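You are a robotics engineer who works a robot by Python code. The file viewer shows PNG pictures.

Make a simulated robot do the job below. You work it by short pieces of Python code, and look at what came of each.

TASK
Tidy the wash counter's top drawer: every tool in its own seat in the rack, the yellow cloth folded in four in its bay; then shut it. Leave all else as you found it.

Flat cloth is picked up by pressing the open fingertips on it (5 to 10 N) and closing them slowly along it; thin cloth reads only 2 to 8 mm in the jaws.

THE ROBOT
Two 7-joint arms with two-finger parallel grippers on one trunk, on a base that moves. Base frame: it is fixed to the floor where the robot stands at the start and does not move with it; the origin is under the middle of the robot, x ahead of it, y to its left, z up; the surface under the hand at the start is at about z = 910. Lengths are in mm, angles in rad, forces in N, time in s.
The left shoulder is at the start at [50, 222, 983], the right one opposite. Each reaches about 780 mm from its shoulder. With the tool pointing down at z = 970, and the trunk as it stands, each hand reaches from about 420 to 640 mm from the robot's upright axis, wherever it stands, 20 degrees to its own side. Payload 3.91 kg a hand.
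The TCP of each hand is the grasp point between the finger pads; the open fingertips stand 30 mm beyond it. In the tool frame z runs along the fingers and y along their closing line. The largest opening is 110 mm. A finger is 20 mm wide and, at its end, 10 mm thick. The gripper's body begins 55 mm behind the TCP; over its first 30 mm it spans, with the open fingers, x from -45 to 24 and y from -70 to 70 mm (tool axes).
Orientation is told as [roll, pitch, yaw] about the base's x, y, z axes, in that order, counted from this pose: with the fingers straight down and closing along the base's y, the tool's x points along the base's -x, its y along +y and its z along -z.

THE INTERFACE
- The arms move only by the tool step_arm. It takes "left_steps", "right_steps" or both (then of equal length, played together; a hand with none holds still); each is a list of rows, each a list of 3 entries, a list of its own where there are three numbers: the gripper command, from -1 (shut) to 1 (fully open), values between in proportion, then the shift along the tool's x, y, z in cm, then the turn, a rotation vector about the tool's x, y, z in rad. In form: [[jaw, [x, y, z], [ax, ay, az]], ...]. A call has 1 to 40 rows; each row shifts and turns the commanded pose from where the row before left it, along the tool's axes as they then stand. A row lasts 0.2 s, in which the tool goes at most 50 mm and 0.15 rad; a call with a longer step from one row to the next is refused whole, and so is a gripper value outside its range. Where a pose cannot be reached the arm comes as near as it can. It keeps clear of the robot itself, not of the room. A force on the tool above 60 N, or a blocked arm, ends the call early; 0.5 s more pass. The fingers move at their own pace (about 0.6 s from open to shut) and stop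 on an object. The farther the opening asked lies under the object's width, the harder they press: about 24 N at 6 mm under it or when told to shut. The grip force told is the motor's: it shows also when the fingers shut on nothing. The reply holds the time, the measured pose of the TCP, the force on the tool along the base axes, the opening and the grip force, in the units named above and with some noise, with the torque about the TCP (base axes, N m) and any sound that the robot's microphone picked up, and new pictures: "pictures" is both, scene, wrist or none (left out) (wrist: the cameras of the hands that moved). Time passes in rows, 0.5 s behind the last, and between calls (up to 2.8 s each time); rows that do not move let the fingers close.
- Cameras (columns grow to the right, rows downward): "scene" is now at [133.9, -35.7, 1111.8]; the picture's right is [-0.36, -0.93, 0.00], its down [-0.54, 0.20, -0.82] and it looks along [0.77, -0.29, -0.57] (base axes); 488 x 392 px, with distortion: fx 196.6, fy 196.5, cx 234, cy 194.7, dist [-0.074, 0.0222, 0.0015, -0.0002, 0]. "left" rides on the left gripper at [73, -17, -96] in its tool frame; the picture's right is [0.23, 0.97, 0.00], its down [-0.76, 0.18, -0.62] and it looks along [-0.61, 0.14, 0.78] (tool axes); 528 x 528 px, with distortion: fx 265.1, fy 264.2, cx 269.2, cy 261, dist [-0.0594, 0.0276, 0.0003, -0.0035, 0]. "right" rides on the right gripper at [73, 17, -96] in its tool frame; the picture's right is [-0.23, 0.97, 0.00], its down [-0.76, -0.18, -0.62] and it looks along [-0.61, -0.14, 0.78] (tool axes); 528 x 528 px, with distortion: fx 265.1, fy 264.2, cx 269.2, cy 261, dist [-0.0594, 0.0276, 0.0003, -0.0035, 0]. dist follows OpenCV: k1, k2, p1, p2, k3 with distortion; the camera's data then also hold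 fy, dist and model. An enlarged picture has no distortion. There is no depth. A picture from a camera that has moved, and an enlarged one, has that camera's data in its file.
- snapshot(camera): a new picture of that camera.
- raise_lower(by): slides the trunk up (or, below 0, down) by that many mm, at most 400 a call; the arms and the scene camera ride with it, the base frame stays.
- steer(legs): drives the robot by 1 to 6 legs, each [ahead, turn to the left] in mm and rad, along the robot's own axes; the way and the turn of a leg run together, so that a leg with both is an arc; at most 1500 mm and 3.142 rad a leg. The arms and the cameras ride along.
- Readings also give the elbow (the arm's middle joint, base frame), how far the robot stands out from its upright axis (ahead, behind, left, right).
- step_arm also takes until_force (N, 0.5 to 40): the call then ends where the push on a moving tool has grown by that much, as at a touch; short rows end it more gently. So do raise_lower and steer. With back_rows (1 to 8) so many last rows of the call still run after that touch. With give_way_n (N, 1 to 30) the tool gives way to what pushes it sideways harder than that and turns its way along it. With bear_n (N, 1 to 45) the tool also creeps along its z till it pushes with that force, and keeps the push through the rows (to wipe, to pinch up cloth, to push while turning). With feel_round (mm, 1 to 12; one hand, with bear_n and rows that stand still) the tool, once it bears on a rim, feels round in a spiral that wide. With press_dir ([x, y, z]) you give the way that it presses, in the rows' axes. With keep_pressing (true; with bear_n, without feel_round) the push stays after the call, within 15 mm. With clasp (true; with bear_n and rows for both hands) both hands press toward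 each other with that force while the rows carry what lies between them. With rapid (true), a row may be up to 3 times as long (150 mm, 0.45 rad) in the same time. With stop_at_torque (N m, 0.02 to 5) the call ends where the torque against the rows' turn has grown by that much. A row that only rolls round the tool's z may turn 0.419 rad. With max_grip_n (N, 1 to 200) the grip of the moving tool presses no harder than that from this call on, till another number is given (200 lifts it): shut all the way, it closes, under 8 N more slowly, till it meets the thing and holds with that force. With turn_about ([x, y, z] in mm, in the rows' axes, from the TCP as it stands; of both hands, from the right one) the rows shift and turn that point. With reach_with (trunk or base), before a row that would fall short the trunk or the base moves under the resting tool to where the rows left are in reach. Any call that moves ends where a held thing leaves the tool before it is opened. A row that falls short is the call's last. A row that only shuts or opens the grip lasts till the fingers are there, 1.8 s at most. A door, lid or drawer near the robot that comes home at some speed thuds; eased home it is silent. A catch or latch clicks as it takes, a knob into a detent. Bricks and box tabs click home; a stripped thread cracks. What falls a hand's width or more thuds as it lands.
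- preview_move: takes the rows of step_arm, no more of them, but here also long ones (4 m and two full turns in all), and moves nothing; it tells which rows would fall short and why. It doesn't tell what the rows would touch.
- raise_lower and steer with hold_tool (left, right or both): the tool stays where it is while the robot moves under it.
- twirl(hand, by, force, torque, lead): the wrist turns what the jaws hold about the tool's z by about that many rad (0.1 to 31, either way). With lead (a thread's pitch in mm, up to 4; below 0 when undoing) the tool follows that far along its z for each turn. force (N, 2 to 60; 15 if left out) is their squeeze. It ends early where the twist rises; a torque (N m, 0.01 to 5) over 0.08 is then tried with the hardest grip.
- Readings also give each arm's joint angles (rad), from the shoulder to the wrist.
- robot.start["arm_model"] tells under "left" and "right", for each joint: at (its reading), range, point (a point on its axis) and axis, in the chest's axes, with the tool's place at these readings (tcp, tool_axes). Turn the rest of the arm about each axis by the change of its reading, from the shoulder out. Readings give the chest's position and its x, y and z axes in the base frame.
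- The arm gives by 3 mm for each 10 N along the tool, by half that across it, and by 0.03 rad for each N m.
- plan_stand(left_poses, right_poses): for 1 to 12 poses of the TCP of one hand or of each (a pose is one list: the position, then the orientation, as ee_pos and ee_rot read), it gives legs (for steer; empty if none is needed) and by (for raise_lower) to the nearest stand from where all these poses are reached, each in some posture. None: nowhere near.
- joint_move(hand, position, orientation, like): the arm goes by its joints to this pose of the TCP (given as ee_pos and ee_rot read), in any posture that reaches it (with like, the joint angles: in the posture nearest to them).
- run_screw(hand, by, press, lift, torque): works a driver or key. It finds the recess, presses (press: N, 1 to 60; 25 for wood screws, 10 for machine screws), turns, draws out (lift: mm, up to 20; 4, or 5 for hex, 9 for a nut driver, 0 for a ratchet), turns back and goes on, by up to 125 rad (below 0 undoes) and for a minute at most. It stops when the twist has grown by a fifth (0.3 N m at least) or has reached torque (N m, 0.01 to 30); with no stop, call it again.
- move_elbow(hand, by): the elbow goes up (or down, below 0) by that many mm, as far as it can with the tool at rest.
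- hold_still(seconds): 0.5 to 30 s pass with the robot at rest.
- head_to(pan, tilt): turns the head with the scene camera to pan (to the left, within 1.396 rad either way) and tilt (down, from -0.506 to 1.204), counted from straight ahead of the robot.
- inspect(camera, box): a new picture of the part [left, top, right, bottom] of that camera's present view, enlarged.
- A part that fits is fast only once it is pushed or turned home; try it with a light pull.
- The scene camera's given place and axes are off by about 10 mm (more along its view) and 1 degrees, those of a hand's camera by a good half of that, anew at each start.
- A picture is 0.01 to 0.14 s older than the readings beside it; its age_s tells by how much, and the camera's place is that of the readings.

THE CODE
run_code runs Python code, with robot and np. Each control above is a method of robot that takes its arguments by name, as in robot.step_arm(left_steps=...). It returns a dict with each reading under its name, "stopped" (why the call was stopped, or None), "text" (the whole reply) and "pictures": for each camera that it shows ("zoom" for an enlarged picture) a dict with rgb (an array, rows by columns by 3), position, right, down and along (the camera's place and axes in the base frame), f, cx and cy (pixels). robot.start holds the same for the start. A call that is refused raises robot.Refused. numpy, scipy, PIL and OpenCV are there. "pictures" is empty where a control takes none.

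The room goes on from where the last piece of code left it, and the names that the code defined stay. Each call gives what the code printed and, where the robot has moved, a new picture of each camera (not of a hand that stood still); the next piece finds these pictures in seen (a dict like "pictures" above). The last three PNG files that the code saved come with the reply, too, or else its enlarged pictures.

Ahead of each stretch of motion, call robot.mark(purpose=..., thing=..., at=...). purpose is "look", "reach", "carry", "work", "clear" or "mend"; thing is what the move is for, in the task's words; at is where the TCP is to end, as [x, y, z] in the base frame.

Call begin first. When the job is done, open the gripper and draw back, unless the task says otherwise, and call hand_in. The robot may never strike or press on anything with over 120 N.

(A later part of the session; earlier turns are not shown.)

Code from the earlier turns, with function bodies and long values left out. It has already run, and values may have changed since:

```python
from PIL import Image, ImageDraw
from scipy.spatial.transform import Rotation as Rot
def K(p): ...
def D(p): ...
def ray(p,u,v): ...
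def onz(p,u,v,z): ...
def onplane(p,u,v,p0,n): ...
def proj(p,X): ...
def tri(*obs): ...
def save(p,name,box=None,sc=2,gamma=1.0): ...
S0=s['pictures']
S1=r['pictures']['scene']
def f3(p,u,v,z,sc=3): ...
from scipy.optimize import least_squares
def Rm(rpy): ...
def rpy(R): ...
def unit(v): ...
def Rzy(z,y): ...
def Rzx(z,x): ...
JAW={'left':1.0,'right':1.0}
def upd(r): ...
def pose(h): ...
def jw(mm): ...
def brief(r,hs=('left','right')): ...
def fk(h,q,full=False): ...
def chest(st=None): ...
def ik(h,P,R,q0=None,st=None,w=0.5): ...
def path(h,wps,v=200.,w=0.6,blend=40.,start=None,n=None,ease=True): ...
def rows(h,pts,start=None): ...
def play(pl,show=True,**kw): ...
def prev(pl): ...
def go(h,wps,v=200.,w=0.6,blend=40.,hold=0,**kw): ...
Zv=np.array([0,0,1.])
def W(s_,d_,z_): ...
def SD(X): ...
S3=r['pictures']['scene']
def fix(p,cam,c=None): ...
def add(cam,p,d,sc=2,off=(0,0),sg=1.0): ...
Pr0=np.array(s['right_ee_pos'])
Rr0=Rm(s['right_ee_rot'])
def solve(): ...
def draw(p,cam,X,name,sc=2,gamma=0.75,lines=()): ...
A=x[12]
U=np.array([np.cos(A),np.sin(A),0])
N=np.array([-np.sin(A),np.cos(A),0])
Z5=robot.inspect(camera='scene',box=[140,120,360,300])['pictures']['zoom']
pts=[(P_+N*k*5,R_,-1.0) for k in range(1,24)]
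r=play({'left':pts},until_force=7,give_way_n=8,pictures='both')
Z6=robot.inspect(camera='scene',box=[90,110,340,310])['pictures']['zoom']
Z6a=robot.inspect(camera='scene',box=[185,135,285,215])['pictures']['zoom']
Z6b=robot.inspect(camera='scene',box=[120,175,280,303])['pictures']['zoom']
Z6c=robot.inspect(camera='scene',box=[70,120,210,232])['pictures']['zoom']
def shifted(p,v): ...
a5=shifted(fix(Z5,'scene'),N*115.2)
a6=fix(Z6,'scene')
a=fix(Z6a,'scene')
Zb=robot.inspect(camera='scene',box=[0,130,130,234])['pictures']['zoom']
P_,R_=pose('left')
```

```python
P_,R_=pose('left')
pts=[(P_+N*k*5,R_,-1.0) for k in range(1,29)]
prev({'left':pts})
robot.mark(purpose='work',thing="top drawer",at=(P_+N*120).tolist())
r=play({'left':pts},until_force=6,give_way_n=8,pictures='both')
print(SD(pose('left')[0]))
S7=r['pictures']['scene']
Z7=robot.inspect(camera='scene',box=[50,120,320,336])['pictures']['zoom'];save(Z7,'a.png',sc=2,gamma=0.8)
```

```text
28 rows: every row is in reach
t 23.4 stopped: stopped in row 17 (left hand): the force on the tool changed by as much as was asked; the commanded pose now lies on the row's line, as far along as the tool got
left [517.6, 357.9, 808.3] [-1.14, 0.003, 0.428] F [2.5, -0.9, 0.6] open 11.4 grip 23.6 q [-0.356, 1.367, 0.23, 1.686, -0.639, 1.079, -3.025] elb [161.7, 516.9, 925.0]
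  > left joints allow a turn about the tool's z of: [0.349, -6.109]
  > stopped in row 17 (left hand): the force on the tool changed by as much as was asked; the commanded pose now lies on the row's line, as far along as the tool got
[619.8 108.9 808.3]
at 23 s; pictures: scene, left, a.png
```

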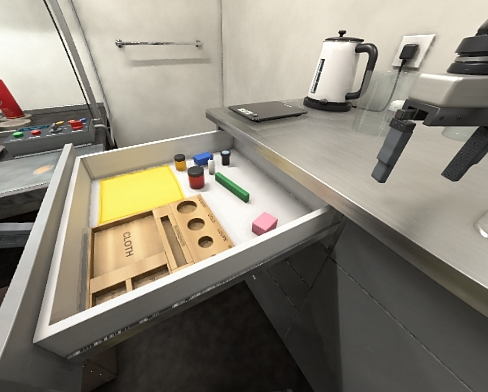

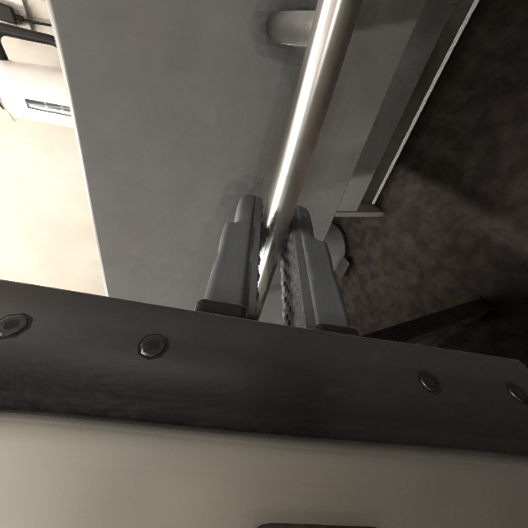

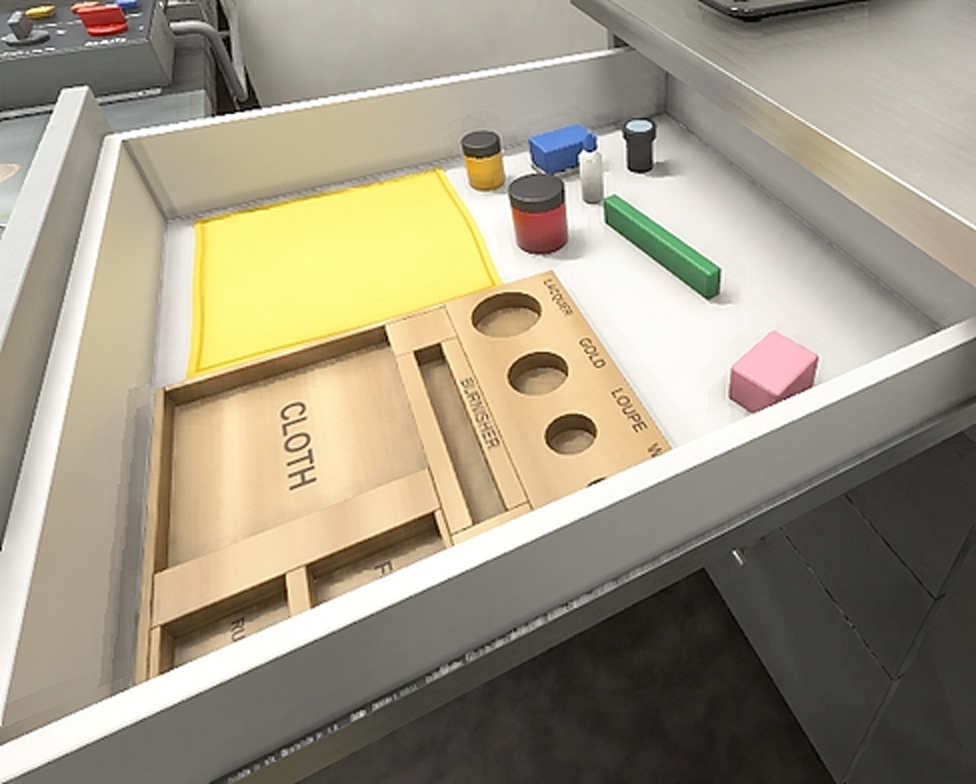

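```python
a7=fix(Z7,'scene')
print('back corner',SD(onz(a7,666/2,112/2,765)),'front corner',SD(onz(a7,167/2,219/2,765)))
P_,R_=pose('left')
pts=[(P_+N*k*4,R_,-1.0) for k in range(1,11)]
prev({'left':pts})
robot.mark(purpose='work',thing="top drawer",at=(P_+N*30).tolist())
r=play({'left':pts},until_force=11,pictures='scene')
print(SD(pose('left')[0]),SD(r['left_force']))
```

```text
back corner [ 863.5 -457.8  765. ] front corner [866.4  30.2 765. ]
10 rows: every row is in reach
t 24.5 stopped: stopped in row 3 (left hand): the force on the tool changed by as much as was asked; the commanded pose now lies on the row's line, as far along as the tool got
left [517.6, 358.0, 808.3] [-1.141, 0.001, 0.429] F [2.1, -1.4, -0.8] open 11.4 grip 23.8 q [-0.335, 1.347, 0.225, 1.684, -0.661, 1.087, -3.012] elb [158.9, 511.0, 918.8]
  > left joints allow a turn about the tool's z of: [0.349, -6.109]
  > stopped in row 3 (left hand): the force on the tool changed by as much as was asked; the commanded pose now lies on the row's line, as far along as the tool got
[619.8 109.  808.3] [ 1.3 -2.1 -0.8]
at 24 s; pictures: scene
```

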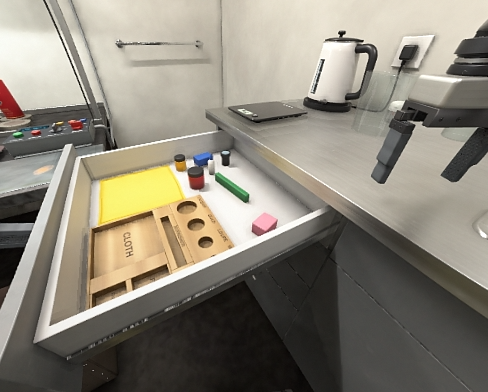

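```python
S7=seen['scene']
Z7a=robot.inspect(camera='scene',box=[168,138,258,210])['pictures']['zoom'];save(Z7a,'a.png',sc=2,gamma=0.8)
Z7b=robot.inspect(camera='scene',box=[155,185,295,297])['pictures']['zoom'];save(Z7b,'b.png',sc=2,gamma=0.9)
Z7c=robot.inspect(camera='scene',box=[70,195,220,315])['pictures']['zoom'];save(Z7c,'c.png',sc=2,gamma=0.9)
print('wall top',SD(onplane(a7,126/2,139/2,W(866,0,0),U)), SD(onplane(a7,126/2,139/2,W(0,30,0),N)))
X,e=tri((shifted(a6,N*72.8),84/2,169/2),(a7,126/2,139/2));print(SD(X),e)
X,e=tri((shifted(a5,N*72.8),291/2,597/2),(shifted(a6,N*72.8),119/2,722/2));print('near inner top',SD(X),e)
X,e=tri((shifted(a5,N*72.8),283/2,632/2),(shifted(a6,N*72.8),77/2,774/2));print('near outer top',SD(X),e)
a1=fix(S1,'scene')
for uv in [(762,1150),(700,1070),(630,990),(540,880),(500,810),(420,740)]:
    print(uv,[onz(a1,uv[0]/3,uv[1]/3,zz) for zz in (1000,870,740)])
```

```text
wall top [866.   29.5 840.6] [868.4  30.  839.7]
[874.1  31.3 837.1] [0.3, 0.3]
near inner top [398.4  30.7 842.3] [0.0, 0.0]
near outer top [381.1  39.5 852.4] [0.0, 0.0]
(762, 1150) [array([ 111.3,   59.4, 1000. ]), array([114.9,  46.6, 870. ]), array([118.6,  33.7, 740. ])]
(700, 1070) [array([ 111.8,   67.6, 1000. ]), array([116.4,  69.3, 870. ]), array([121.1,  71. , 740. ])]
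(630, 990) [array([ 111.9,   77.4, 1000. ]), array([116.6,  96.9, 870. ]), array([121.3, 116.4, 740. ])]
(540, 880) [array([ 112.3,   92.9, 1000. ]), array([117.9, 140.3, 870. ]), array([123.4, 187.6, 740. ])]
(500, 810) [array([ 114. ,  103.1, 1000. ]), array([122.7, 168.8, 870. ]), array([131.3, 234.5, 740. ])]
(420, 740) [array([ 112.2,  118.9, 1000. ]), array([117.5, 213.2, 870. ]), array([122.9, 307.5, 740. ])]
at 24 s; pictures: a.png, b.png, c.png
```

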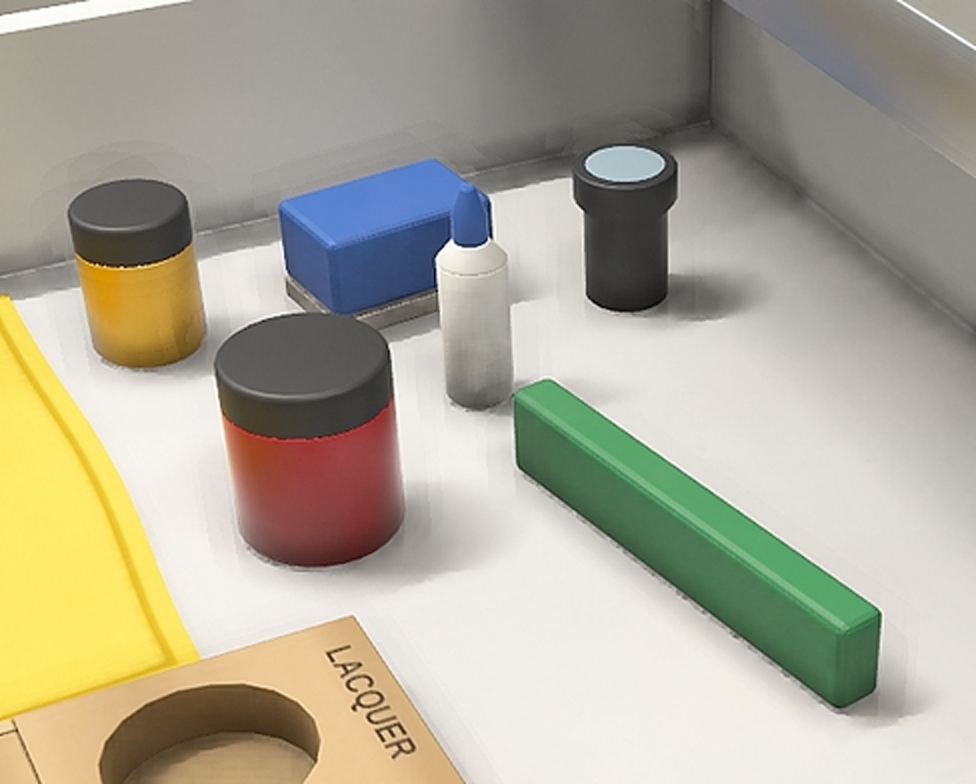

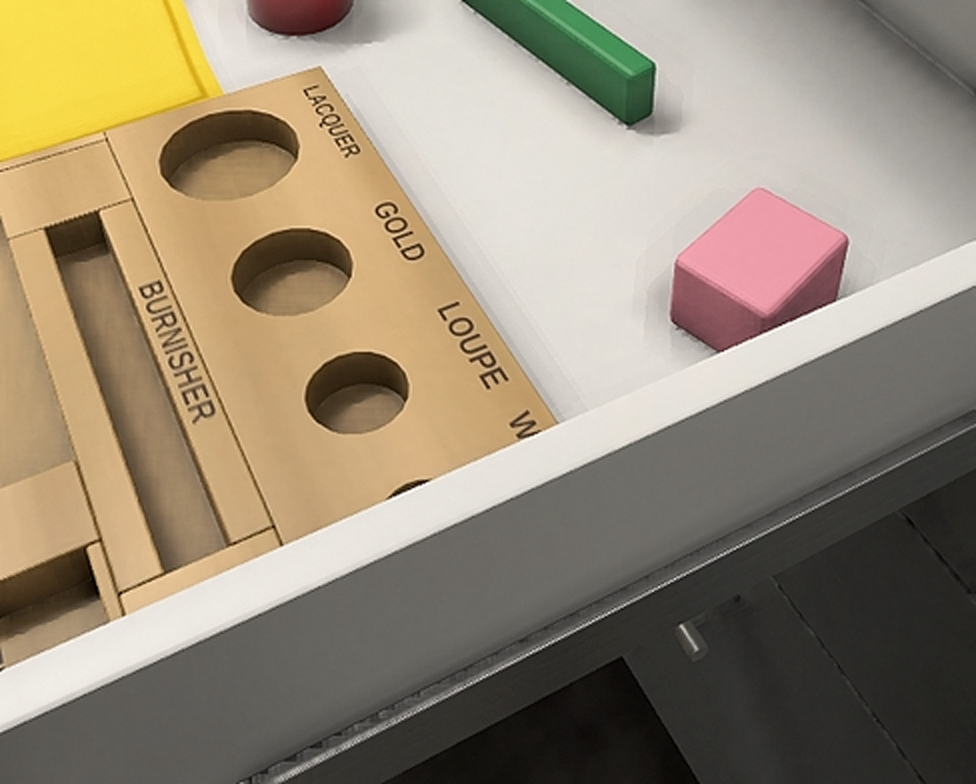

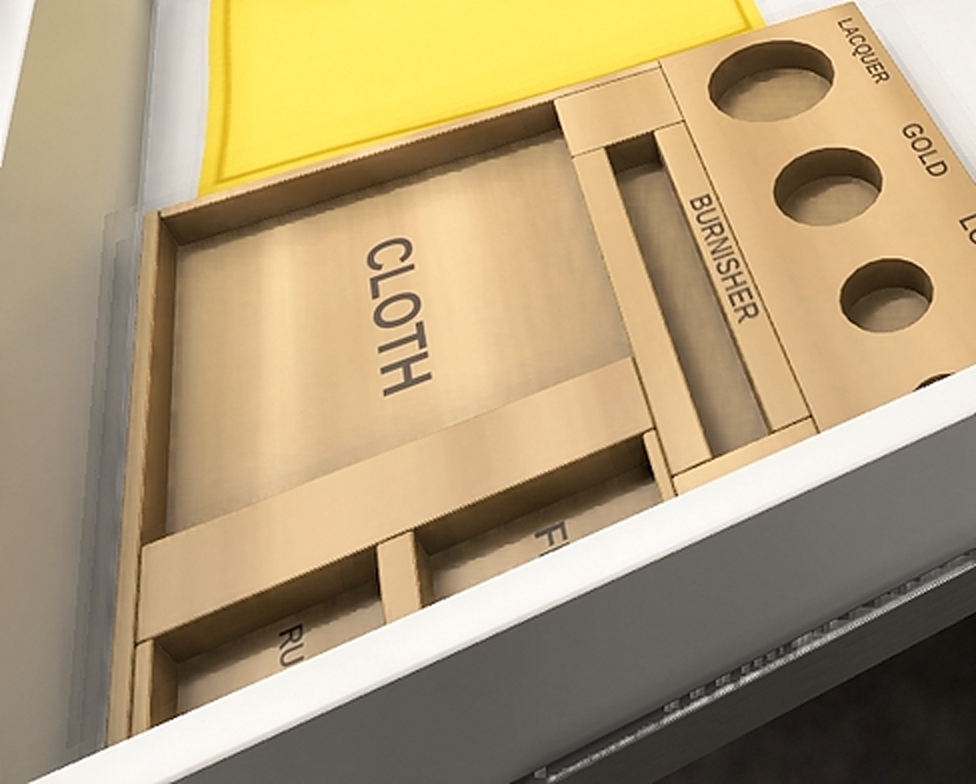

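```python
def M(p,cam,d,z,sc=2):
    q=fix(p,cam);o={}
    for k,(u,v) in d.items():
        o[k]=SD(onz(q,(u+.5)/sc-.5,(v+.5)/sc-.5,z));print(k,o[k],end='; ')
    print();return o
def circ(p,cam,uvs,z,sc=2):
    q=fix(p,cam);X=np.array([SD(onz(q,(u+.5)/sc-.5,(v+.5)/sc-.5,z))[:2] for u,v in uvs])
    o=least_squares(lambda c:np.linalg.norm(X-c[:2],axis=1)-c[2],np.r_[X.mean(0),15]);return np.r_[o.x[:2],2*o.x[2]],round(float(np.abs(o.fun).max()),1)
ZT=784
M(Z7c,'scene',{'bay ff':(159,218),'bay fb':(554,101),'bay nb':(633,357),'bay nf':(141,546),'slot1':(605,147),'slot2':(654,131),'slot3':(773,430),'slot4':(709,459),'felt1':(413,531),'felt2':(643,434),'rub1':(153,641),'rub2':(377,545),'rack fb':(851,2),'rack ff':(143,216)},ZT)
print('L',circ(Z7b,'scene',[(160,164),(299,146),(235,110),(215,199),(275,184),(185,125)],ZT))
print('G',circ(Z7b,'scene',[(232,278),(353,266),(297,228),(285,316)],ZT))
print('Lo',circ(Z7b,'scene',[(305,397),(409,388),(358,351),(352,434)],ZT))
def cyl(p,cam,top,bot,zf=765,sc=2):
    # top: 4 rim points; bot: nearest bottom rim point + radius ratio -> solve height
    q=fix(p,cam);best=None
    for h in np.arange(10,80,0.25):
        c,_=circ(p,cam,top,zf+h,sc); b=SD(onz(q,bot[0]/sc,bot[1]/sc,zf))
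        e=abs(np.linalg.norm(b[:2]-c[:2])-c[2]/2*bot[2]); 
        if np.linalg.norm(b[:2]-SD(q['position'])[:2])<np.linalg.norm(c[:2]-SD(q['position'])[:2]) and (best is None or e<best[0]): best=(e,h,c)
    return best
print('gold',cyl(Z7a,'scene',[(68,212),(189,203),(130,179),(128,236)],(151,366,1)))
print('lacq',cyl(Z7a,'scene',[(215,358),(390,351),(303,312),(305,402)],(322,565,1)))
print('loupe',cyl(Z7a,'scene',[(573,166),(678,168),(626,144),(626,192)],(624,310,0.83)))
print('water',circ(Z7a,'scene',[(447,392),(513,390),(480,407)],765))
M(Z7a,'scene',{'b1':(518,467),'b2':(838,710),'b3':(876,691),'f1':(287,294),'f2':(375,331)},765)
for h in (22,25,28): M(Z7a,'scene',{'b1':(513,394),'b2':(842,636),'b3':(882,611),'b4':(551,377)},765+h)
for h in (26,30,34): M(Z7a,'scene',{'f1':(278,203),'f2':(329,247),'f3':(437,157),'f4':(491,197)},765+h)
M(Z7b,'scene',{'p1':(671,318),'p2':(720,351)},765)
for h in (22,25,28): M(Z7b,'scene',{'p1':(673,262),'p2':(764,318),'p3':(850,238),'p4':(762,185)},765+h)
M(Z7,'scene',{'c ff':(194,217),'c fb':(443,168),'c nb':(499,283),'c nf':(187,377)},766)
```

```text
bay ff [616.8  16.9 784. ]; bay fb [ 615.6 -109.3  784. ]; bay nb [ 487.5 -109.   784. ]; bay nf [488.5  16.6 784. ]; slot1 [ 582.  -120.8  784. ]; slot2 [ 582.2 -138.2  784. ]; slot3 [ 444.1 -138.1  784. ]; slot4 [ 443.7 -119.7  784. ]; felt1 [459.7 -45.6 784. ]; felt2 [ 460.1 -105.5  784. ]; rub1 [459.3  12.9 784. ]; rub2 [460. -37. 784.]; rack fb [ 621.5 -228.8  784. ]; rack ff [620.3  21.5 784. ]; 
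L (array([ 589.9, -184.9,   47. ]), 0.3)
G (array([ 527.1, -184.8,   37.5]), 0.1)
Lo (array([ 473.8, -184.8,   29.4]), 0.0)
gold (np.float64(0.11082609143950961), np.float64(43.25), array([ 804.3, -232.8,   35.6]))
lacq (np.float64(0.20250764624837814), np.float64(50.0), array([ 689.7, -245.4,   44.5]))
loupe (np.float64(0.1801241752014775), np.float64(41.75), array([ 764.8, -374.5,   32.6]))
water (array([ 730.4, -309. ,   19.3]), 0.0)
b1 [ 687.8 -301.9  765. ]; b2 [ 556.7 -326.4  765. ]; b3 [ 558.5 -338.3  765. ]; f1 [ 810.8 -278.2  765. ]; f2 [ 776.5 -294.2  765. ]; 
b1 [ 690.5 -302.7  787. ]; b2 [ 557.3 -326.6  787. ]; b3 [ 561.1 -340.   787. ]; b4 [ 693.9 -315.7  787. ]; 
b1 [ 686.  -300.8  790. ]; b2 [ 554.1 -324.5  790. ]; b3 [ 557.9 -337.8  790. ]; b4 [ 689.3 -313.7  790. ]; 
b1 [ 681.5 -298.9  793. ]; b2 [ 550.9 -322.4  793. ]; b3 [ 554.7 -335.5  793. ]; b4 [ 684.8 -311.6  793. ]; 
f1 [ 820.9 -281.8  791. ]; f2 [ 786.3 -285.7  791. ]; f3 [ 828.9 -338.3  791. ]; f4 [ 794.7 -342.3  791. ]; 
f1 [ 813.1 -279.6  795. ]; f2 [ 778.9 -283.4  795. ]; f3 [ 820.9 -335.3  795. ]; f4 [ 787.2 -339.2  795. ]; 
f1 [ 805.2 -277.3  799. ]; f2 [ 771.5 -281.1  799. ]; f3 [ 812.9 -332.3  799. ]; f4 [ 779.7 -336.1  799. ]; 
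p1 [ 468.8 -289.1  765. ]; p2 [ 450.1 -295.3  765. ]; 
p1 [ 472.1 -290.2  787. ]; p2 [ 439.8 -301.8  787. ]; p3 [ 454.5 -346.1  787. ]; p4 [ 488.2 -335.9  787. ]; 
p1 [ 469.8 -288.4  790. ]; p2 [ 437.8 -299.9  790. ]; p3 [ 452.3 -343.8  790. ]; p4 [ 485.6 -333.6  790. ]; 
p1 [ 467.4 -286.7  793. ]; p2 [ 435.8 -298.   793. ]; p3 [ 450.2 -341.5  793. ]; p4 [ 483.1 -331.4  793. ]; 
c ff [858.5   9.9 766. ]; c fb [ 847.6 -201.1  766. ]; c nb [ 647.9 -194.8  766. ]; c nf [646.4  12.1 766. ];
at 24 s; pictures: none, as the robot has not moved
```

```python
a3=fix(S3,'scene')
print('body',[onplane(a3,u,v,[452-24,0,0],np.array([1.,0,0]))-[452.2,-15.5,1009] for u,v in [(153,14),(313,17),(157,59),(306,60),(158,88),(304,88)]])
def dirv(deg): a=np.radians(deg); return np.cos(a)*U+np.sin(a)*N
def TR(xdeg,lean=0,roll=0):
    """tool x points horizontally along xdeg (from U); body leans toward +x by lean; roll leans toward +y"""
    R=Rzx(-Zv,dirv(xdeg))
    return R@Rot.from_rotvec([0,-np.radians(lean),0]).as_matrix()@Rot.from_rotvec([np.radians(roll),0,0]).as_matrix()
print(SD(-TR(90,20)[:,2]*100),SD(TR(180)[:,1]*100),SD(-TR(180,0,20)[:,2]*100))
def stand(s_,d_,hd,zc): p=W(s_,d_,0); return (p[0],p[1],A+np.radians(hd),zc)
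seeds={'left':[[1.3,0.6,-1.2,1.6,-1.4,1.4,-1.5],[0.8,1.3,-1.0,2.2,-1.0,1.4,-1.5],[1.5,0.3,-1.3,0.8,-1.4,1.4,-2.3]],'right':[[1.3,0.6,-1.2,1.6,-1.4,1.4,-1.5],[0.8,1.3,-1.0,2.2,-1.0,1.4,-1.5],[1.5,0.3,-1.3,0.8,-1.4,1.4,-0.7]]}
def best(h,P,R,st):
    o=[ik(h,P,R,q,st,w=0.3) for q in seeds[h]];return min(o,key=lambda a:round(a[1]+200*a[2]))
PO={'felt pick':(W(799,-309,812),TR(98,10)),'felt put':(W(440,-75,816),TR(90,10)),
'rub pick':(W(461,-316,808),TR(108,15)),'rub put':(W(441,-12,815),TR(90,15)),
'gold pick':(W(804,-233,820),TR(135,0)),'gold put':(W(527,-185,823),TR(135)),
'lacq pick':(W(690,-245,822),TR(135,0)),
'wat pick':(W(730,-309,818),TR(90,0)),'wat put':(W(428,-185,821),TR(150)),
'lou pick':(W(765,-375,812),TR(90,42)),'lou put':(W(474,-185,815),TR(90,42)),'lou put2':(W(474,-185,815),TR(45,42)),
'bur pick':(W(650,-314,805),TR(190,0,15)),'bur put':(W(540,-129,812),TR(180)),
'cl far':(W(835,-95,795),TR(180)),'cl back':(W(745,-185,795),TR(90)),'cl front':(W(745,-5,795),TR(90)),'bay':(W(552,-46,800),TR(135))}
for stv in [(174,-81,-25,1100),(174,-81,-35,1100),(174,-81,-45,1100),(200,-60,-30,1100)]:
    st=stand(*stv);print(stv)
    for h in ('left','right'):
        print('  ',h,[(k,int(b[1]+200*b[2]),round(b[0][3],1)) for k,(P,R) in PO.items() for b in [best(h,P,R,st)]])
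```

```text
body [array([-24.2,  52.2,  99.6]), array([-24.2, -53.8, 100.4]), array([-24.2,  54.6,  74.7]), array([-24.2, -54.4,  75.3]), array([-24.2,  57.6,  55.7]), array([-24.2, -57. ,  56. ])]
[ 0.  34.2 94. ] [  0. 100.   0.] [ 0.  34.2 94. ]
(174, -81, -25, 1100)
   left [('felt pick', 112, np.float64(1.0)), ('felt put', 15, np.float64(2.5)), ('rub pick', 0, np.float64(1.7)), ('rub put', 58, np.float64(2.5)), ('gold pick', 30, np.float64(0.6)), ('gold put', 0, np.float64(1.9)), ('lacq pick', 0, np.float64(1.1)), ('wat pick', 104, np.float64(1.1)), ('wat put', 0, np.float64(2.1)), ('lou pick', 88, np.float64(1.1)), ('lou put', 0, np.float64(2.3)), ('lou put2', 40, np.float64(2.0)), ('bur pick', 0, np.float64(1.2)), ('bur put', 0, np.float64(2.1)), ('cl far', 0, np.float64(0.6)), ('cl back', 89, np.float64(1.5)), ('cl front', 94, np.float64(1.8)), ('bay', 0, np.float64(2.2))]
   right [('felt pick', 94, np.float64(0.2)), ('felt put', 0, np.float64(1.7)), ('rub pick', 0, np.float64(2.0)), ('rub put', 43, np.float64(1.6)), ('gold pick', 107, np.float64(0.3)), ('gold put', 0, np.float64(1.6)), ('lacq pick', 0, np.float64(0.6)), ('wat pick', 25, np.float64(0.1)), ('wat put', 0, np.float64(2.1)), ('lou pick', 75, np.float64(0.3)), ('lou put', 0, np.float64(1.5)), ('lou put2', 0, np.float64(1.2)), ('bur pick', 0, np.float64(1.0)), ('bur put', 0, np.float64(1.5)), ('cl far', 189, np.float64(0.6)), ('cl back', 65, np.float64(0.5)), ('cl front', 162, np.float64(0.8)), ('bay', 0, np.float64(1.2))]
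(174, -81, -35, 1100)
   left [('felt pick', 88, np.float64(1.1)), ('felt put', 53, np.float64(2.5)), ('rub pick', 0, np.float64(1.9)), ('rub put', 91, np.float64(2.5)), ('gold pick', 0, np.float64(0.7)), ('gold put', 0, np.float64(2.1)), ('lacq pick', 0, np.float64(1.4)), ('wat pick', 80, np.float64(1.3)), ('wat put', 0, np.float64(2.3)), ('lou pick', 66, np.float64(1.2)), ('lou put', 0, np.float64(2.5)), ('lou put2', 46, np.float64(2.3)), ('bur pick', 0, np.float64(1.5)), ('bur put', 0, np.float64(2.2)), ('cl far', 0, np.float64(1.0)), ('cl back', 71, np.float64(1.6)), ('cl front', 90, np.float64(1.9)), ('bay', 0, np.float64(2.3))]
   right [('felt pick', 142, np.float64(0.4)), ('felt put', 7, np.float64(1.6)), ('rub pick', 0, np.float64(1.9)), ('rub put', 84, np.float64(1.6)), ('gold pick', 159, np.float64(0.5)), ('gold put', 0, np.float64(1.5)), ('lacq pick', 41, np.float64(0.6)), ('wat pick', 70, np.float64(0.4)), ('wat put', 0, np.float64(1.9)), ('lou pick', 123, np.float64(0.5)), ('lou put', 21, np.float64(1.5)), ('lou put2', 32, np.float64(1.2)), ('bur pick', 0, np.float64(0.7)), ('bur put', 0, np.float64(1.3)), ('cl far', 248, np.float64(0.8)), ('cl back', 120, np.float64(0.7)), ('cl front', 222, np.float64(1.0)), ('bay', 53, np.float64(1.3))]
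(174, -81, -45, 1100)
   left [('felt pick', 68, np.float64(1.3)), ('felt put', 90, np.float64(2.5)), ('rub pick', 0, np.float64(2.1)), ('rub put', 114, np.float64(2.5)), ('gold pick', 0, np.float64(1.1)), ('gold put', 0, np.float64(2.2)), ('lacq pick', 0, np.float64(1.6)), ('wat pick', 60, np.float64(1.4)), ('wat put', 0, np.float64(2.4)), ('lou pick', 48, np.float64(1.4)), ('lou put', 26, np.float64(2.5)), ('lou put2', 48, np.float64(2.4)), ('bur pick', 0, np.float64(1.7)), ('bur put', 0, np.float64(2.4)), ('cl far', 0, np.float64(1.2)), ('cl back', 57, np.float64(1.7)), ('cl front', 98, np.float64(2.0)), ('bay', 0, np.float64(2.5))]
   right [('felt pick', 198, np.float64(0.7)), ('felt put', 48, np.float64(1.7)), ('rub pick', 0, np.float64(1.7)), ('rub put', 118, np.float64(1.7)), ('gold pick', 218, np.float64(0.8)), ('gold put', 0, np.float64(1.3)), ('lacq pick', 98, np.float64(0.8)), ('wat pick', 123, np.float64(0.6)), ('wat put', 0, np.float64(1.8)), ('lou pick', 178, np.float64(0.7)), ('lou put', 61, np.float64(1.5)), ('lou put2', 85, np.float64(1.3)), ('bur pick', 46, np.float64(0.8)), ('bur put', 32, np.float64(1.3)), ('cl far', 308, np.float64(0.9)), ('cl back', 178, np.float64(0.9)), ('cl front', 281, np.float64(1.1)), ('bay', 104, np.float64(1.4))]
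(200, -60, -30, 1100)
   left [('felt pick', 88, np.float64(1.1)), ('felt put', 32, np.float64(2.5)), ('rub pick', 0, np.float64(1.8)), ('rub put', 87, np.float64(2.5)), ('gold pick', 0, np.float64(0.6)), ('gold put', 0, np.float64(2.0)), ('lacq pick', 0, np.float64(1.3)), ('wat pick', 82, np.float64(1.2)), ('wat put', 0, np.float64(2.1)), ('lou pick', 66, np.float64(1.1)), ('lou put', 0, np.float64(2.4)), ('lou put2', 27, np.float64(2.2)), ('bur pick', 0, np.float64(1.3)), ('bur put', 0, np.float64(2.1)), ('cl far', 0, np.float64(1.0)), ('cl back', 67, np.float64(1.5)), ('cl front', 74, np.float64(1.9)), ('bay', 0, np.float64(2.3))]
   right [('felt pick', 88, np.float64(0.3)), ('felt put', 0, np.float64(1.8)), ('rub pick', 0, np.float64(2.1)), ('rub put', 37, np.float64(1.7)), ('gold pick', 101, np.float64(0.4)), ('gold put', 0, np.float64(1.7)), ('lacq pick', 0, np.float64(0.7)), ('wat pick', 19, np.float64(0.2)), ('wat put', 0, np.float64(2.1)), ('lou pick', 69, np.float64(0.3)), ('lou put', 0, np.float64(1.6)), ('lou put2', 0, np.float64(1.3)), ('bur pick', 0, np.float64(1.1)), ('bur put', 0, np.float64(1.6)), ('cl far', 183, np.float64(0.7)), ('cl back', 59, np.float64(0.5)), ('cl front', 156, np.float64(0.9)), ('bay', 0, np.float64(1.3))]
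at 24 s; pictures: none, as the robot has not moved
```

```python
Zh=robot.inspect(camera='scene',box=[340,20,488,200])['pictures']['zoom']
Pr,Rr=pose('right')
def box(x0,x1,y0,y1,z0,z1):
    c=lambda x,y,z:Pr+Rr@[x,y,z]
    return [[c(x0,y0,z),c(x1,y0,z),c(x1,y1,z),c(x0,y1,z),c(x0,y0,z)] for z in (z0,z1)]+[[c(x,y,z0),c(x,y,z1)] for x in (x0,x1) for y in (y0,y1)]
draw(Zh,'scene',[Pr+Rr@[73,17,-96],Pr+Rr@[0,60,30],Pr+Rr@[0,-60,30]],'a.png',sc=3,lines=box(-45,24,-57,57,-55,-85))
Pr,Rr=Pr0,Rr0
Zs={k:v for k,v in S0['scene'].items()}
draw(Zs,'scene',[Pr+Rr@[73,17,-96],Pr+Rr@[0,60,30],Pr+Rr@[0,-60,30]],'t.png',sc=7,lines=box(-45,24,-57,57,-55,-85))
Image.open('t.png').crop((270*7,0,450*7,200*7)).save('b.png')
```

```text
at 24 s; pictures: a.png, b.png
```

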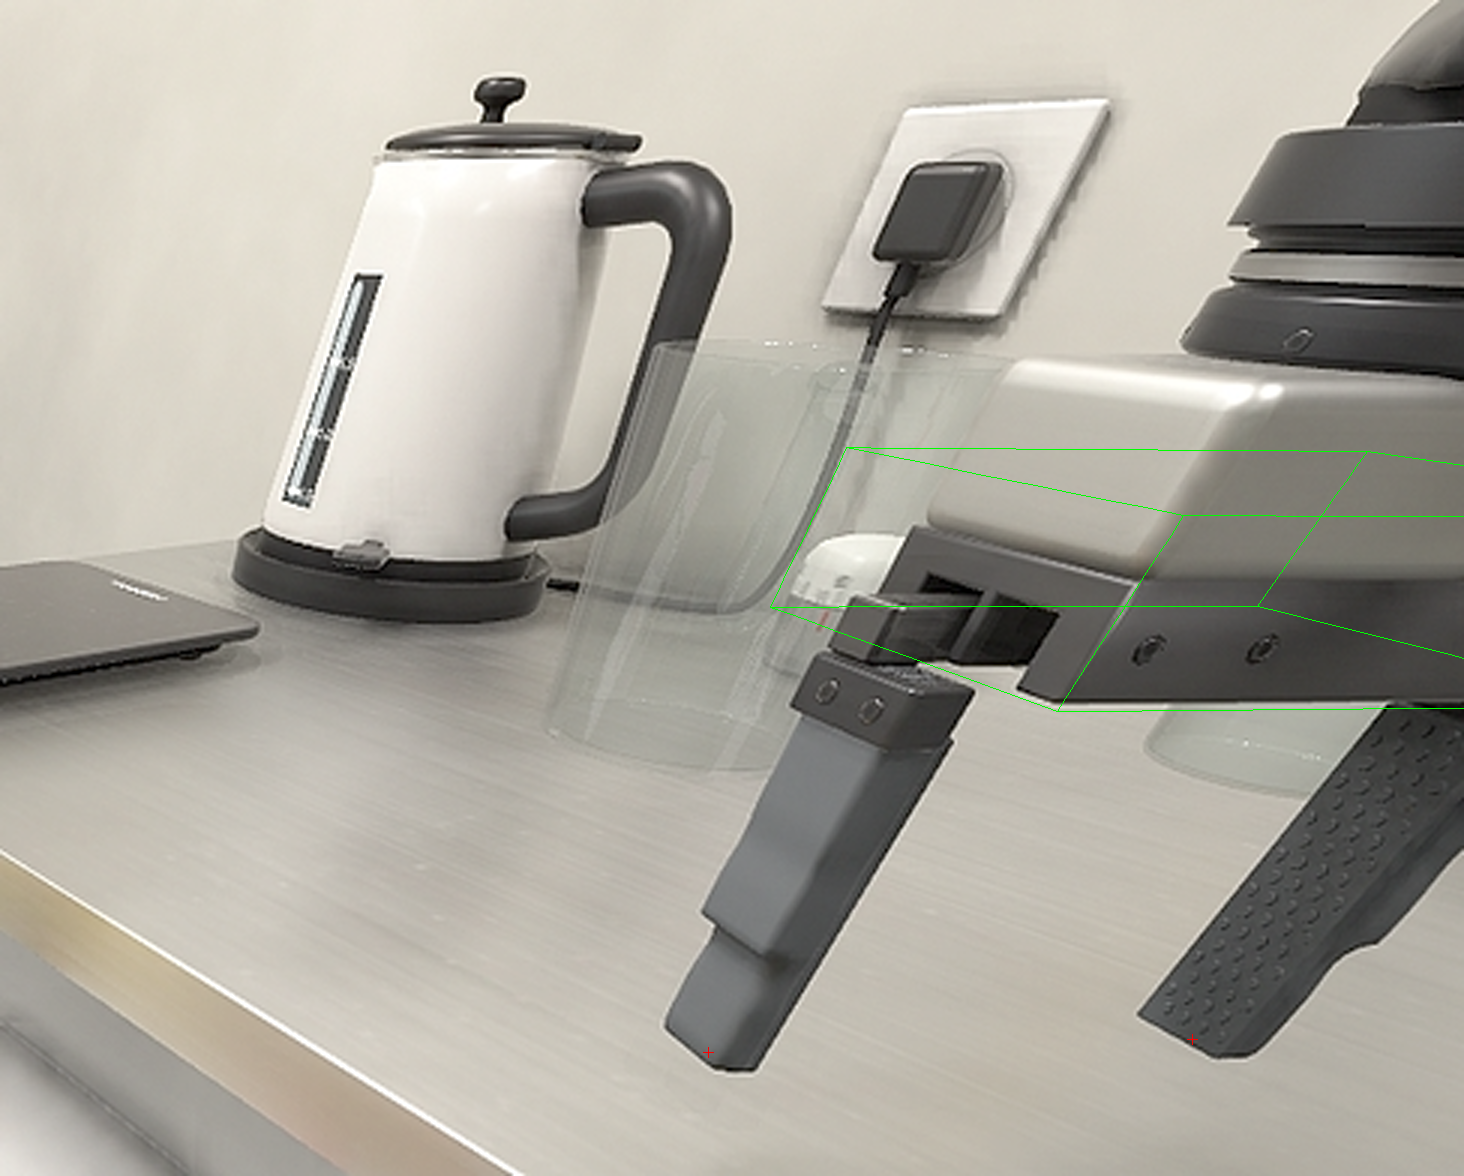

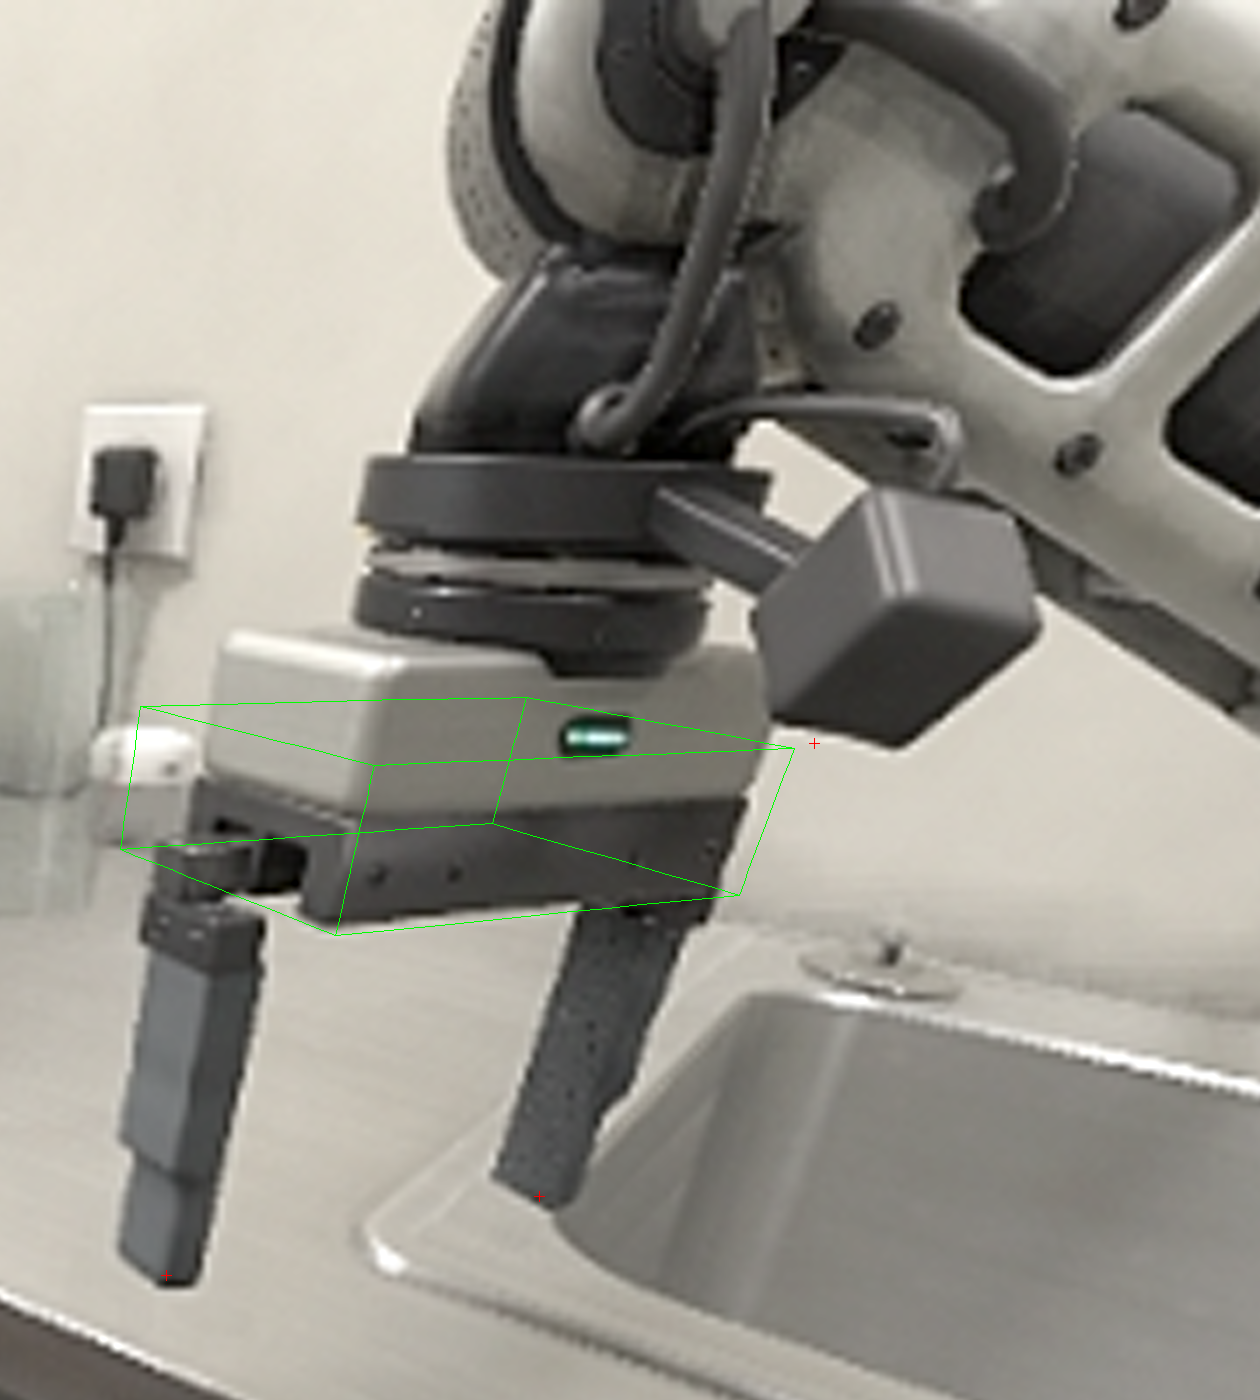

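```python
PO={'felt pick':(W(799,-309,812),TR(278,-15)),'felt put':(W(440,-75,816),TR(270,-15)),
'rub pick':(W(461,-316,808),TR(288,-15)),'rub put':(W(441,-12,815),TR(270,-15)),
'gold pick':(W(804,-233,820),TR(200,10)),'gold put':(W(527,-185,823),TR(200,10)),
'lacq pick':(W(690,-245,822),TR(200,0)),
'wat pick':(W(730,-309,825),TR(180,0)),'wat put':(W(428,-185,828),TR(200)),
'lou pick':(W(765,-375,812),TR(270,-36)),'lou put':(W(474,-185,815),TR(270,-36)),'lou put2':(W(474,-185,815),TR(200,-36)),
'bur pick':(W(640,-316,805),TR(190,0,10)),'bur put':(W(530,-129,812),TR(180)),
'cl far':(W(835,-95,795),TR(180)),'cl far2':(W(835,-95,795),TR(270)),'cl back':(W(745,-185,795),TR(270)),'cl front':(W(745,-5,795),TR(270)),'bay':(W(552,-46,800),TR(180)),'bay2':(W(552,-46,800),TR(270))}
POR={'rub pick':(W(461,-316,808),TR(108,7)),'rub put':(W(441,-12,815),TR(90,7)),'bur pick':(W(620,-320,805),TR(190,0,10)),'bur put':(W(513,-129,812),TR(180)),'lacq pick':(W(690,-245,822),TR(160,0)),'lacq put':(W(590,-185,822),TR(160,0))}
for stv in [(174,-81,-25,1060),(174,-81,-25,1160),(190,-70,-32,1060),(190,-70,-32,1160),(190,-60,-15,1060),(200,-50,-25,1100)]:
    st=stand(*stv);print(stv)
    for h,PP in (('left',PO),('right',POR)):
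        print('  ',h,', '.join('%s %d (%.1f)'%(k,int(b[1]+200*b[2]),b[0][3]) for k,(P,R) in PP.items() for b in [best(h,P,R,st)]))
```

```text
(174, -81, -25, 1060)
   left felt pick 16 (0.1), felt put 41 (2.5), rub pick 0 (1.8), rub put 76 (2.5), gold pick 0 (0.5), gold put 0 (2.0), lacq pick 0 (1.2), wat pick 0 (0.3), wat put 0 (2.2), lou pick 0 (0.2), lou put 0 (2.4), lou put2 0 (1.9), bur pick 0 (1.2), bur put 0 (2.1), cl far 0 (0.7), cl far2 0 (0.7), cl back 0 (1.1), cl front 0 (1.5), bay 0 (2.3), bay2 0 (2.3)
   right rub pick 0 (2.1), rub put 23 (1.6), bur pick 0 (1.3), bur put 0 (1.6), lacq pick 0 (0.6), lacq put 0 (1.4)
(174, -81, -25, 1160)
   left felt pick 36 (0.1), felt put 0 (2.4), rub pick 0 (1.7), rub put 14 (2.5), gold pick 7 (0.1), gold put 0 (1.9), lacq pick 0 (1.0), wat pick 14 (0.1), wat put 0 (2.1), lou pick 27 (0.1), lou put 0 (2.2), lou put2 0 (1.7), bur pick 0 (1.0), bur put 0 (2.0), cl far 0 (0.4), cl far2 0 (0.3), cl back 0 (0.9), cl front 0 (1.4), bay 0 (2.1), bay2 0 (2.1)
   right rub pick 0 (1.9), rub put 7 (1.4), bur pick 0 (1.1), bur put 0 (1.5), lacq pick 1 (0.3), lacq put 0 (1.2)
(190, -70, -32, 1060)
   left felt pick 0 (0.6), felt put 72 (2.5), rub pick 0 (1.9), rub put 112 (2.5), gold pick 0 (0.9), gold put 0 (2.1), lacq pick 0 (1.4), wat pick 0 (0.8), wat put 0 (2.2), lou pick 0 (0.8), lou put 1 (2.5), lou put2 0 (2.0), bur pick 0 (1.4), bur put 0 (2.2), cl far 0 (1.1), cl far2 0 (1.1), cl back 0 (1.3), cl front 0 (1.7), bay 0 (2.4), bay2 0 (2.4)
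   right rub pick 0 (2.0), rub put 40 (1.7), bur pick 0 (1.2), bur put 0 (1.6), lacq pick 2 (0.5), lacq put 0 (1.3)
(190, -70, -32, 1160)
   left felt pick 1 (0.1), felt put 10 (2.5), rub pick 0 (1.7), rub put 41 (2.5), gold pick 0 (0.7), gold put 0 (2.0), lacq pick 0 (1.2), wat pick 0 (0.6), wat put 0 (2.1), lou pick 0 (0.5), lou put 0 (2.3), lou put2 0 (1.9), bur pick 0 (1.2), bur put 0 (2.1), cl far 0 (0.9), cl far2 0 (0.9), cl back 0 (1.2), cl front 0 (1.6), bay 0 (2.2), bay2 0 (2.2)
   right rub pick 0 (1.9), rub put 18 (1.5), bur pick 0 (1.0), bur put 0 (1.5), lacq pick 17 (0.5), lacq put 0 (1.2)
(190, -60, -15, 1060)
   left felt pick 58 (0.1), felt put 0 (2.5), rub pick 0 (1.6), rub put 40 (2.5), gold pick 30 (0.1), gold put 0 (1.8), lacq pick 0 (0.8), wat pick 44 (0.3), wat put 0 (2.0), lou pick 43 (0.2), lou put 0 (2.2), lou put2 0 (1.7), bur pick 0 (0.9), bur put 0 (1.9), cl far 6 (0.1), cl far2 6 (0.1), cl back 0 (0.7), cl front 0 (1.4), bay 0 (2.1), bay2 0 (2.1)
   right rub pick 0 (2.3), rub put 0 (1.8), bur pick 0 (1.6), bur put 0 (1.9), lacq pick 0 (1.1), lacq put 0 (1.7)
(200, -50, -25, 1100)
   left felt pick 21 (0.1), felt put 18 (2.5), rub pick 0 (1.6), rub put 63 (2.5), gold pick 0 (0.4), gold put 0 (1.9), lacq pick 0 (1.1), wat pick 7 (0.1), wat put 0 (2.1), lou pick 9 (0.1), lou put 0 (2.3), lou put2 0 (1.8), bur pick 0 (1.1), bur put 0 (2.1), cl far 0 (0.8), cl far2 0 (0.8), cl back 0 (1.1), cl front 0 (1.6), bay 0 (2.2), bay2 0 (2.2)
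   right rub pick 0 (2.1), rub put 0 (1.7), bur pick 0 (1.4), bur put 0 (1.8), lacq pick 0 (0.9), lacq put 0 (1.5)
at 24 s; pictures: none, as the robot has not moved
```

```python
P_,R_=pose('left')
tgt=P_-R_[:,2]*45
robot.mark(purpose='clear',thing="top drawer's handle",at=(tgt+Zv*130).tolist())
pts=[(P_,R_,jw(34)),(P_,R_,jw(40))]; JAW['left']=jw(40)
pts+=path('left',[(tgt,R_,jw(44))],v=120)
r=play({'left':pts})
r=upd(robot.raise_lower(by=130)); brief(r); print(r['stands out'],r['chest position'])
r=upd(robot.head_to(pan=0.3,tilt=0.92)); S8=r['pictures']['scene']
a8=fix(S8,'scene'); print(proj(a8,[W(400,30,784),W(400,-230,784),W(620,30,784),W(620,-230,784),W(860,-450,765),W(860,30,765)]))
```

```text
t 26.3 stopped: None
left [500.0, 395.0, 827.7] [-1.141, 0.001, 0.429] F [0.3, 0.2, -0.1] open 42.8 grip 0.1 q [-0.349, 1.206, 0.459, 1.627, -0.813, 1.323, -2.908] elb [143.1, 504.5, 882.9]
  > left joints allow a turn about the tool's z of: [0.349, -6.109]
t 28.5 stopped: None
left [500.4, 396.1, 957.3] [-1.141, 0.001, 0.429] F [0.8, -1.7, -0.4] open 42.8 grip 0.0 q [-0.344, 1.204, 0.456, 1.625, -0.815, 1.325, -2.908] elb [144.3, 501.7, 1014.6]
right [475.9, -291.0, 1102.5] [-0.001, -0.001, 0.0] F [-0.1, 0.7, -0.7] open 110.2 grip 0.0 q [1.881, 1.115, -1.318, 1.923, -1.232, 2.011, -2.238] elb [301.8, -478.5, 1163.7]
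[414.0, 293.0, 608.0, 548.0] [111.9, 0.8, 1112.5]
[[171.3 256.6]
 [287.8 241.4]
 [175.1 181.4]
 [264.7 173. ]
 [303.  129. ]
 [179.3 137.3]]
at 30 s; pictures: scene, right, left
```

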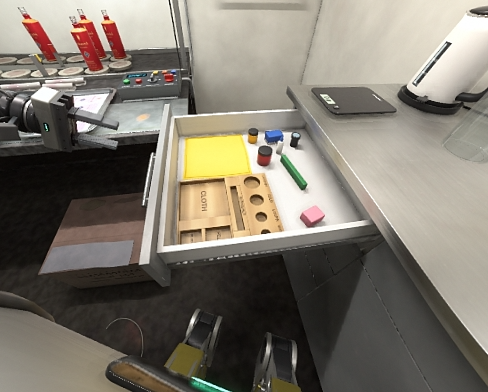

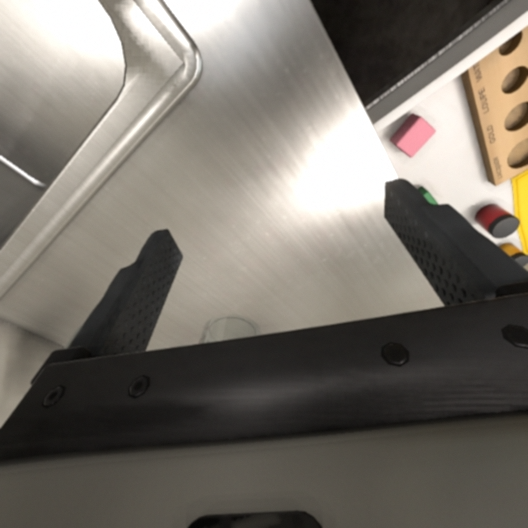

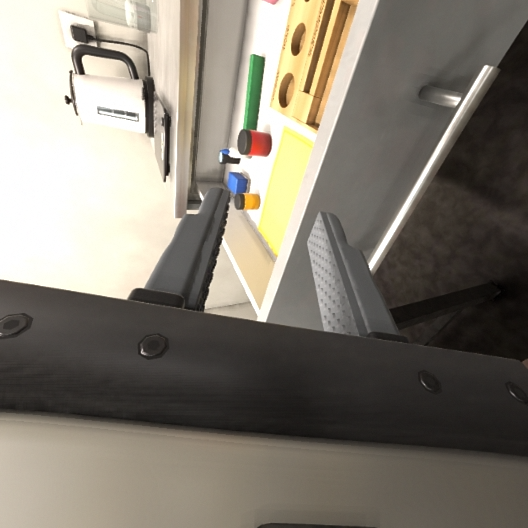

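```python
Z8a=robot.inspect(camera='scene',box=[168,165,298,269])['pictures']['zoom'];save(Z8a,'a.png',sc=2,gamma=1.0)
Z8b=robot.inspect(camera='scene',box=[225,120,360,228])['pictures']['zoom'];save(Z8b,'b.png',sc=2,gamma=0.9)
ZL8=robot.inspect(camera='left',box=[180,0,400,220])['pictures']['zoom'];save(ZL8,'c.png',sc=2,gamma=1.3)
ZR8=robot.inspect(camera='right',box=[368,30,528,190])['pictures']['zoom']
```

```text
at 30 s; pictures: a.png, b.png, c.png
```

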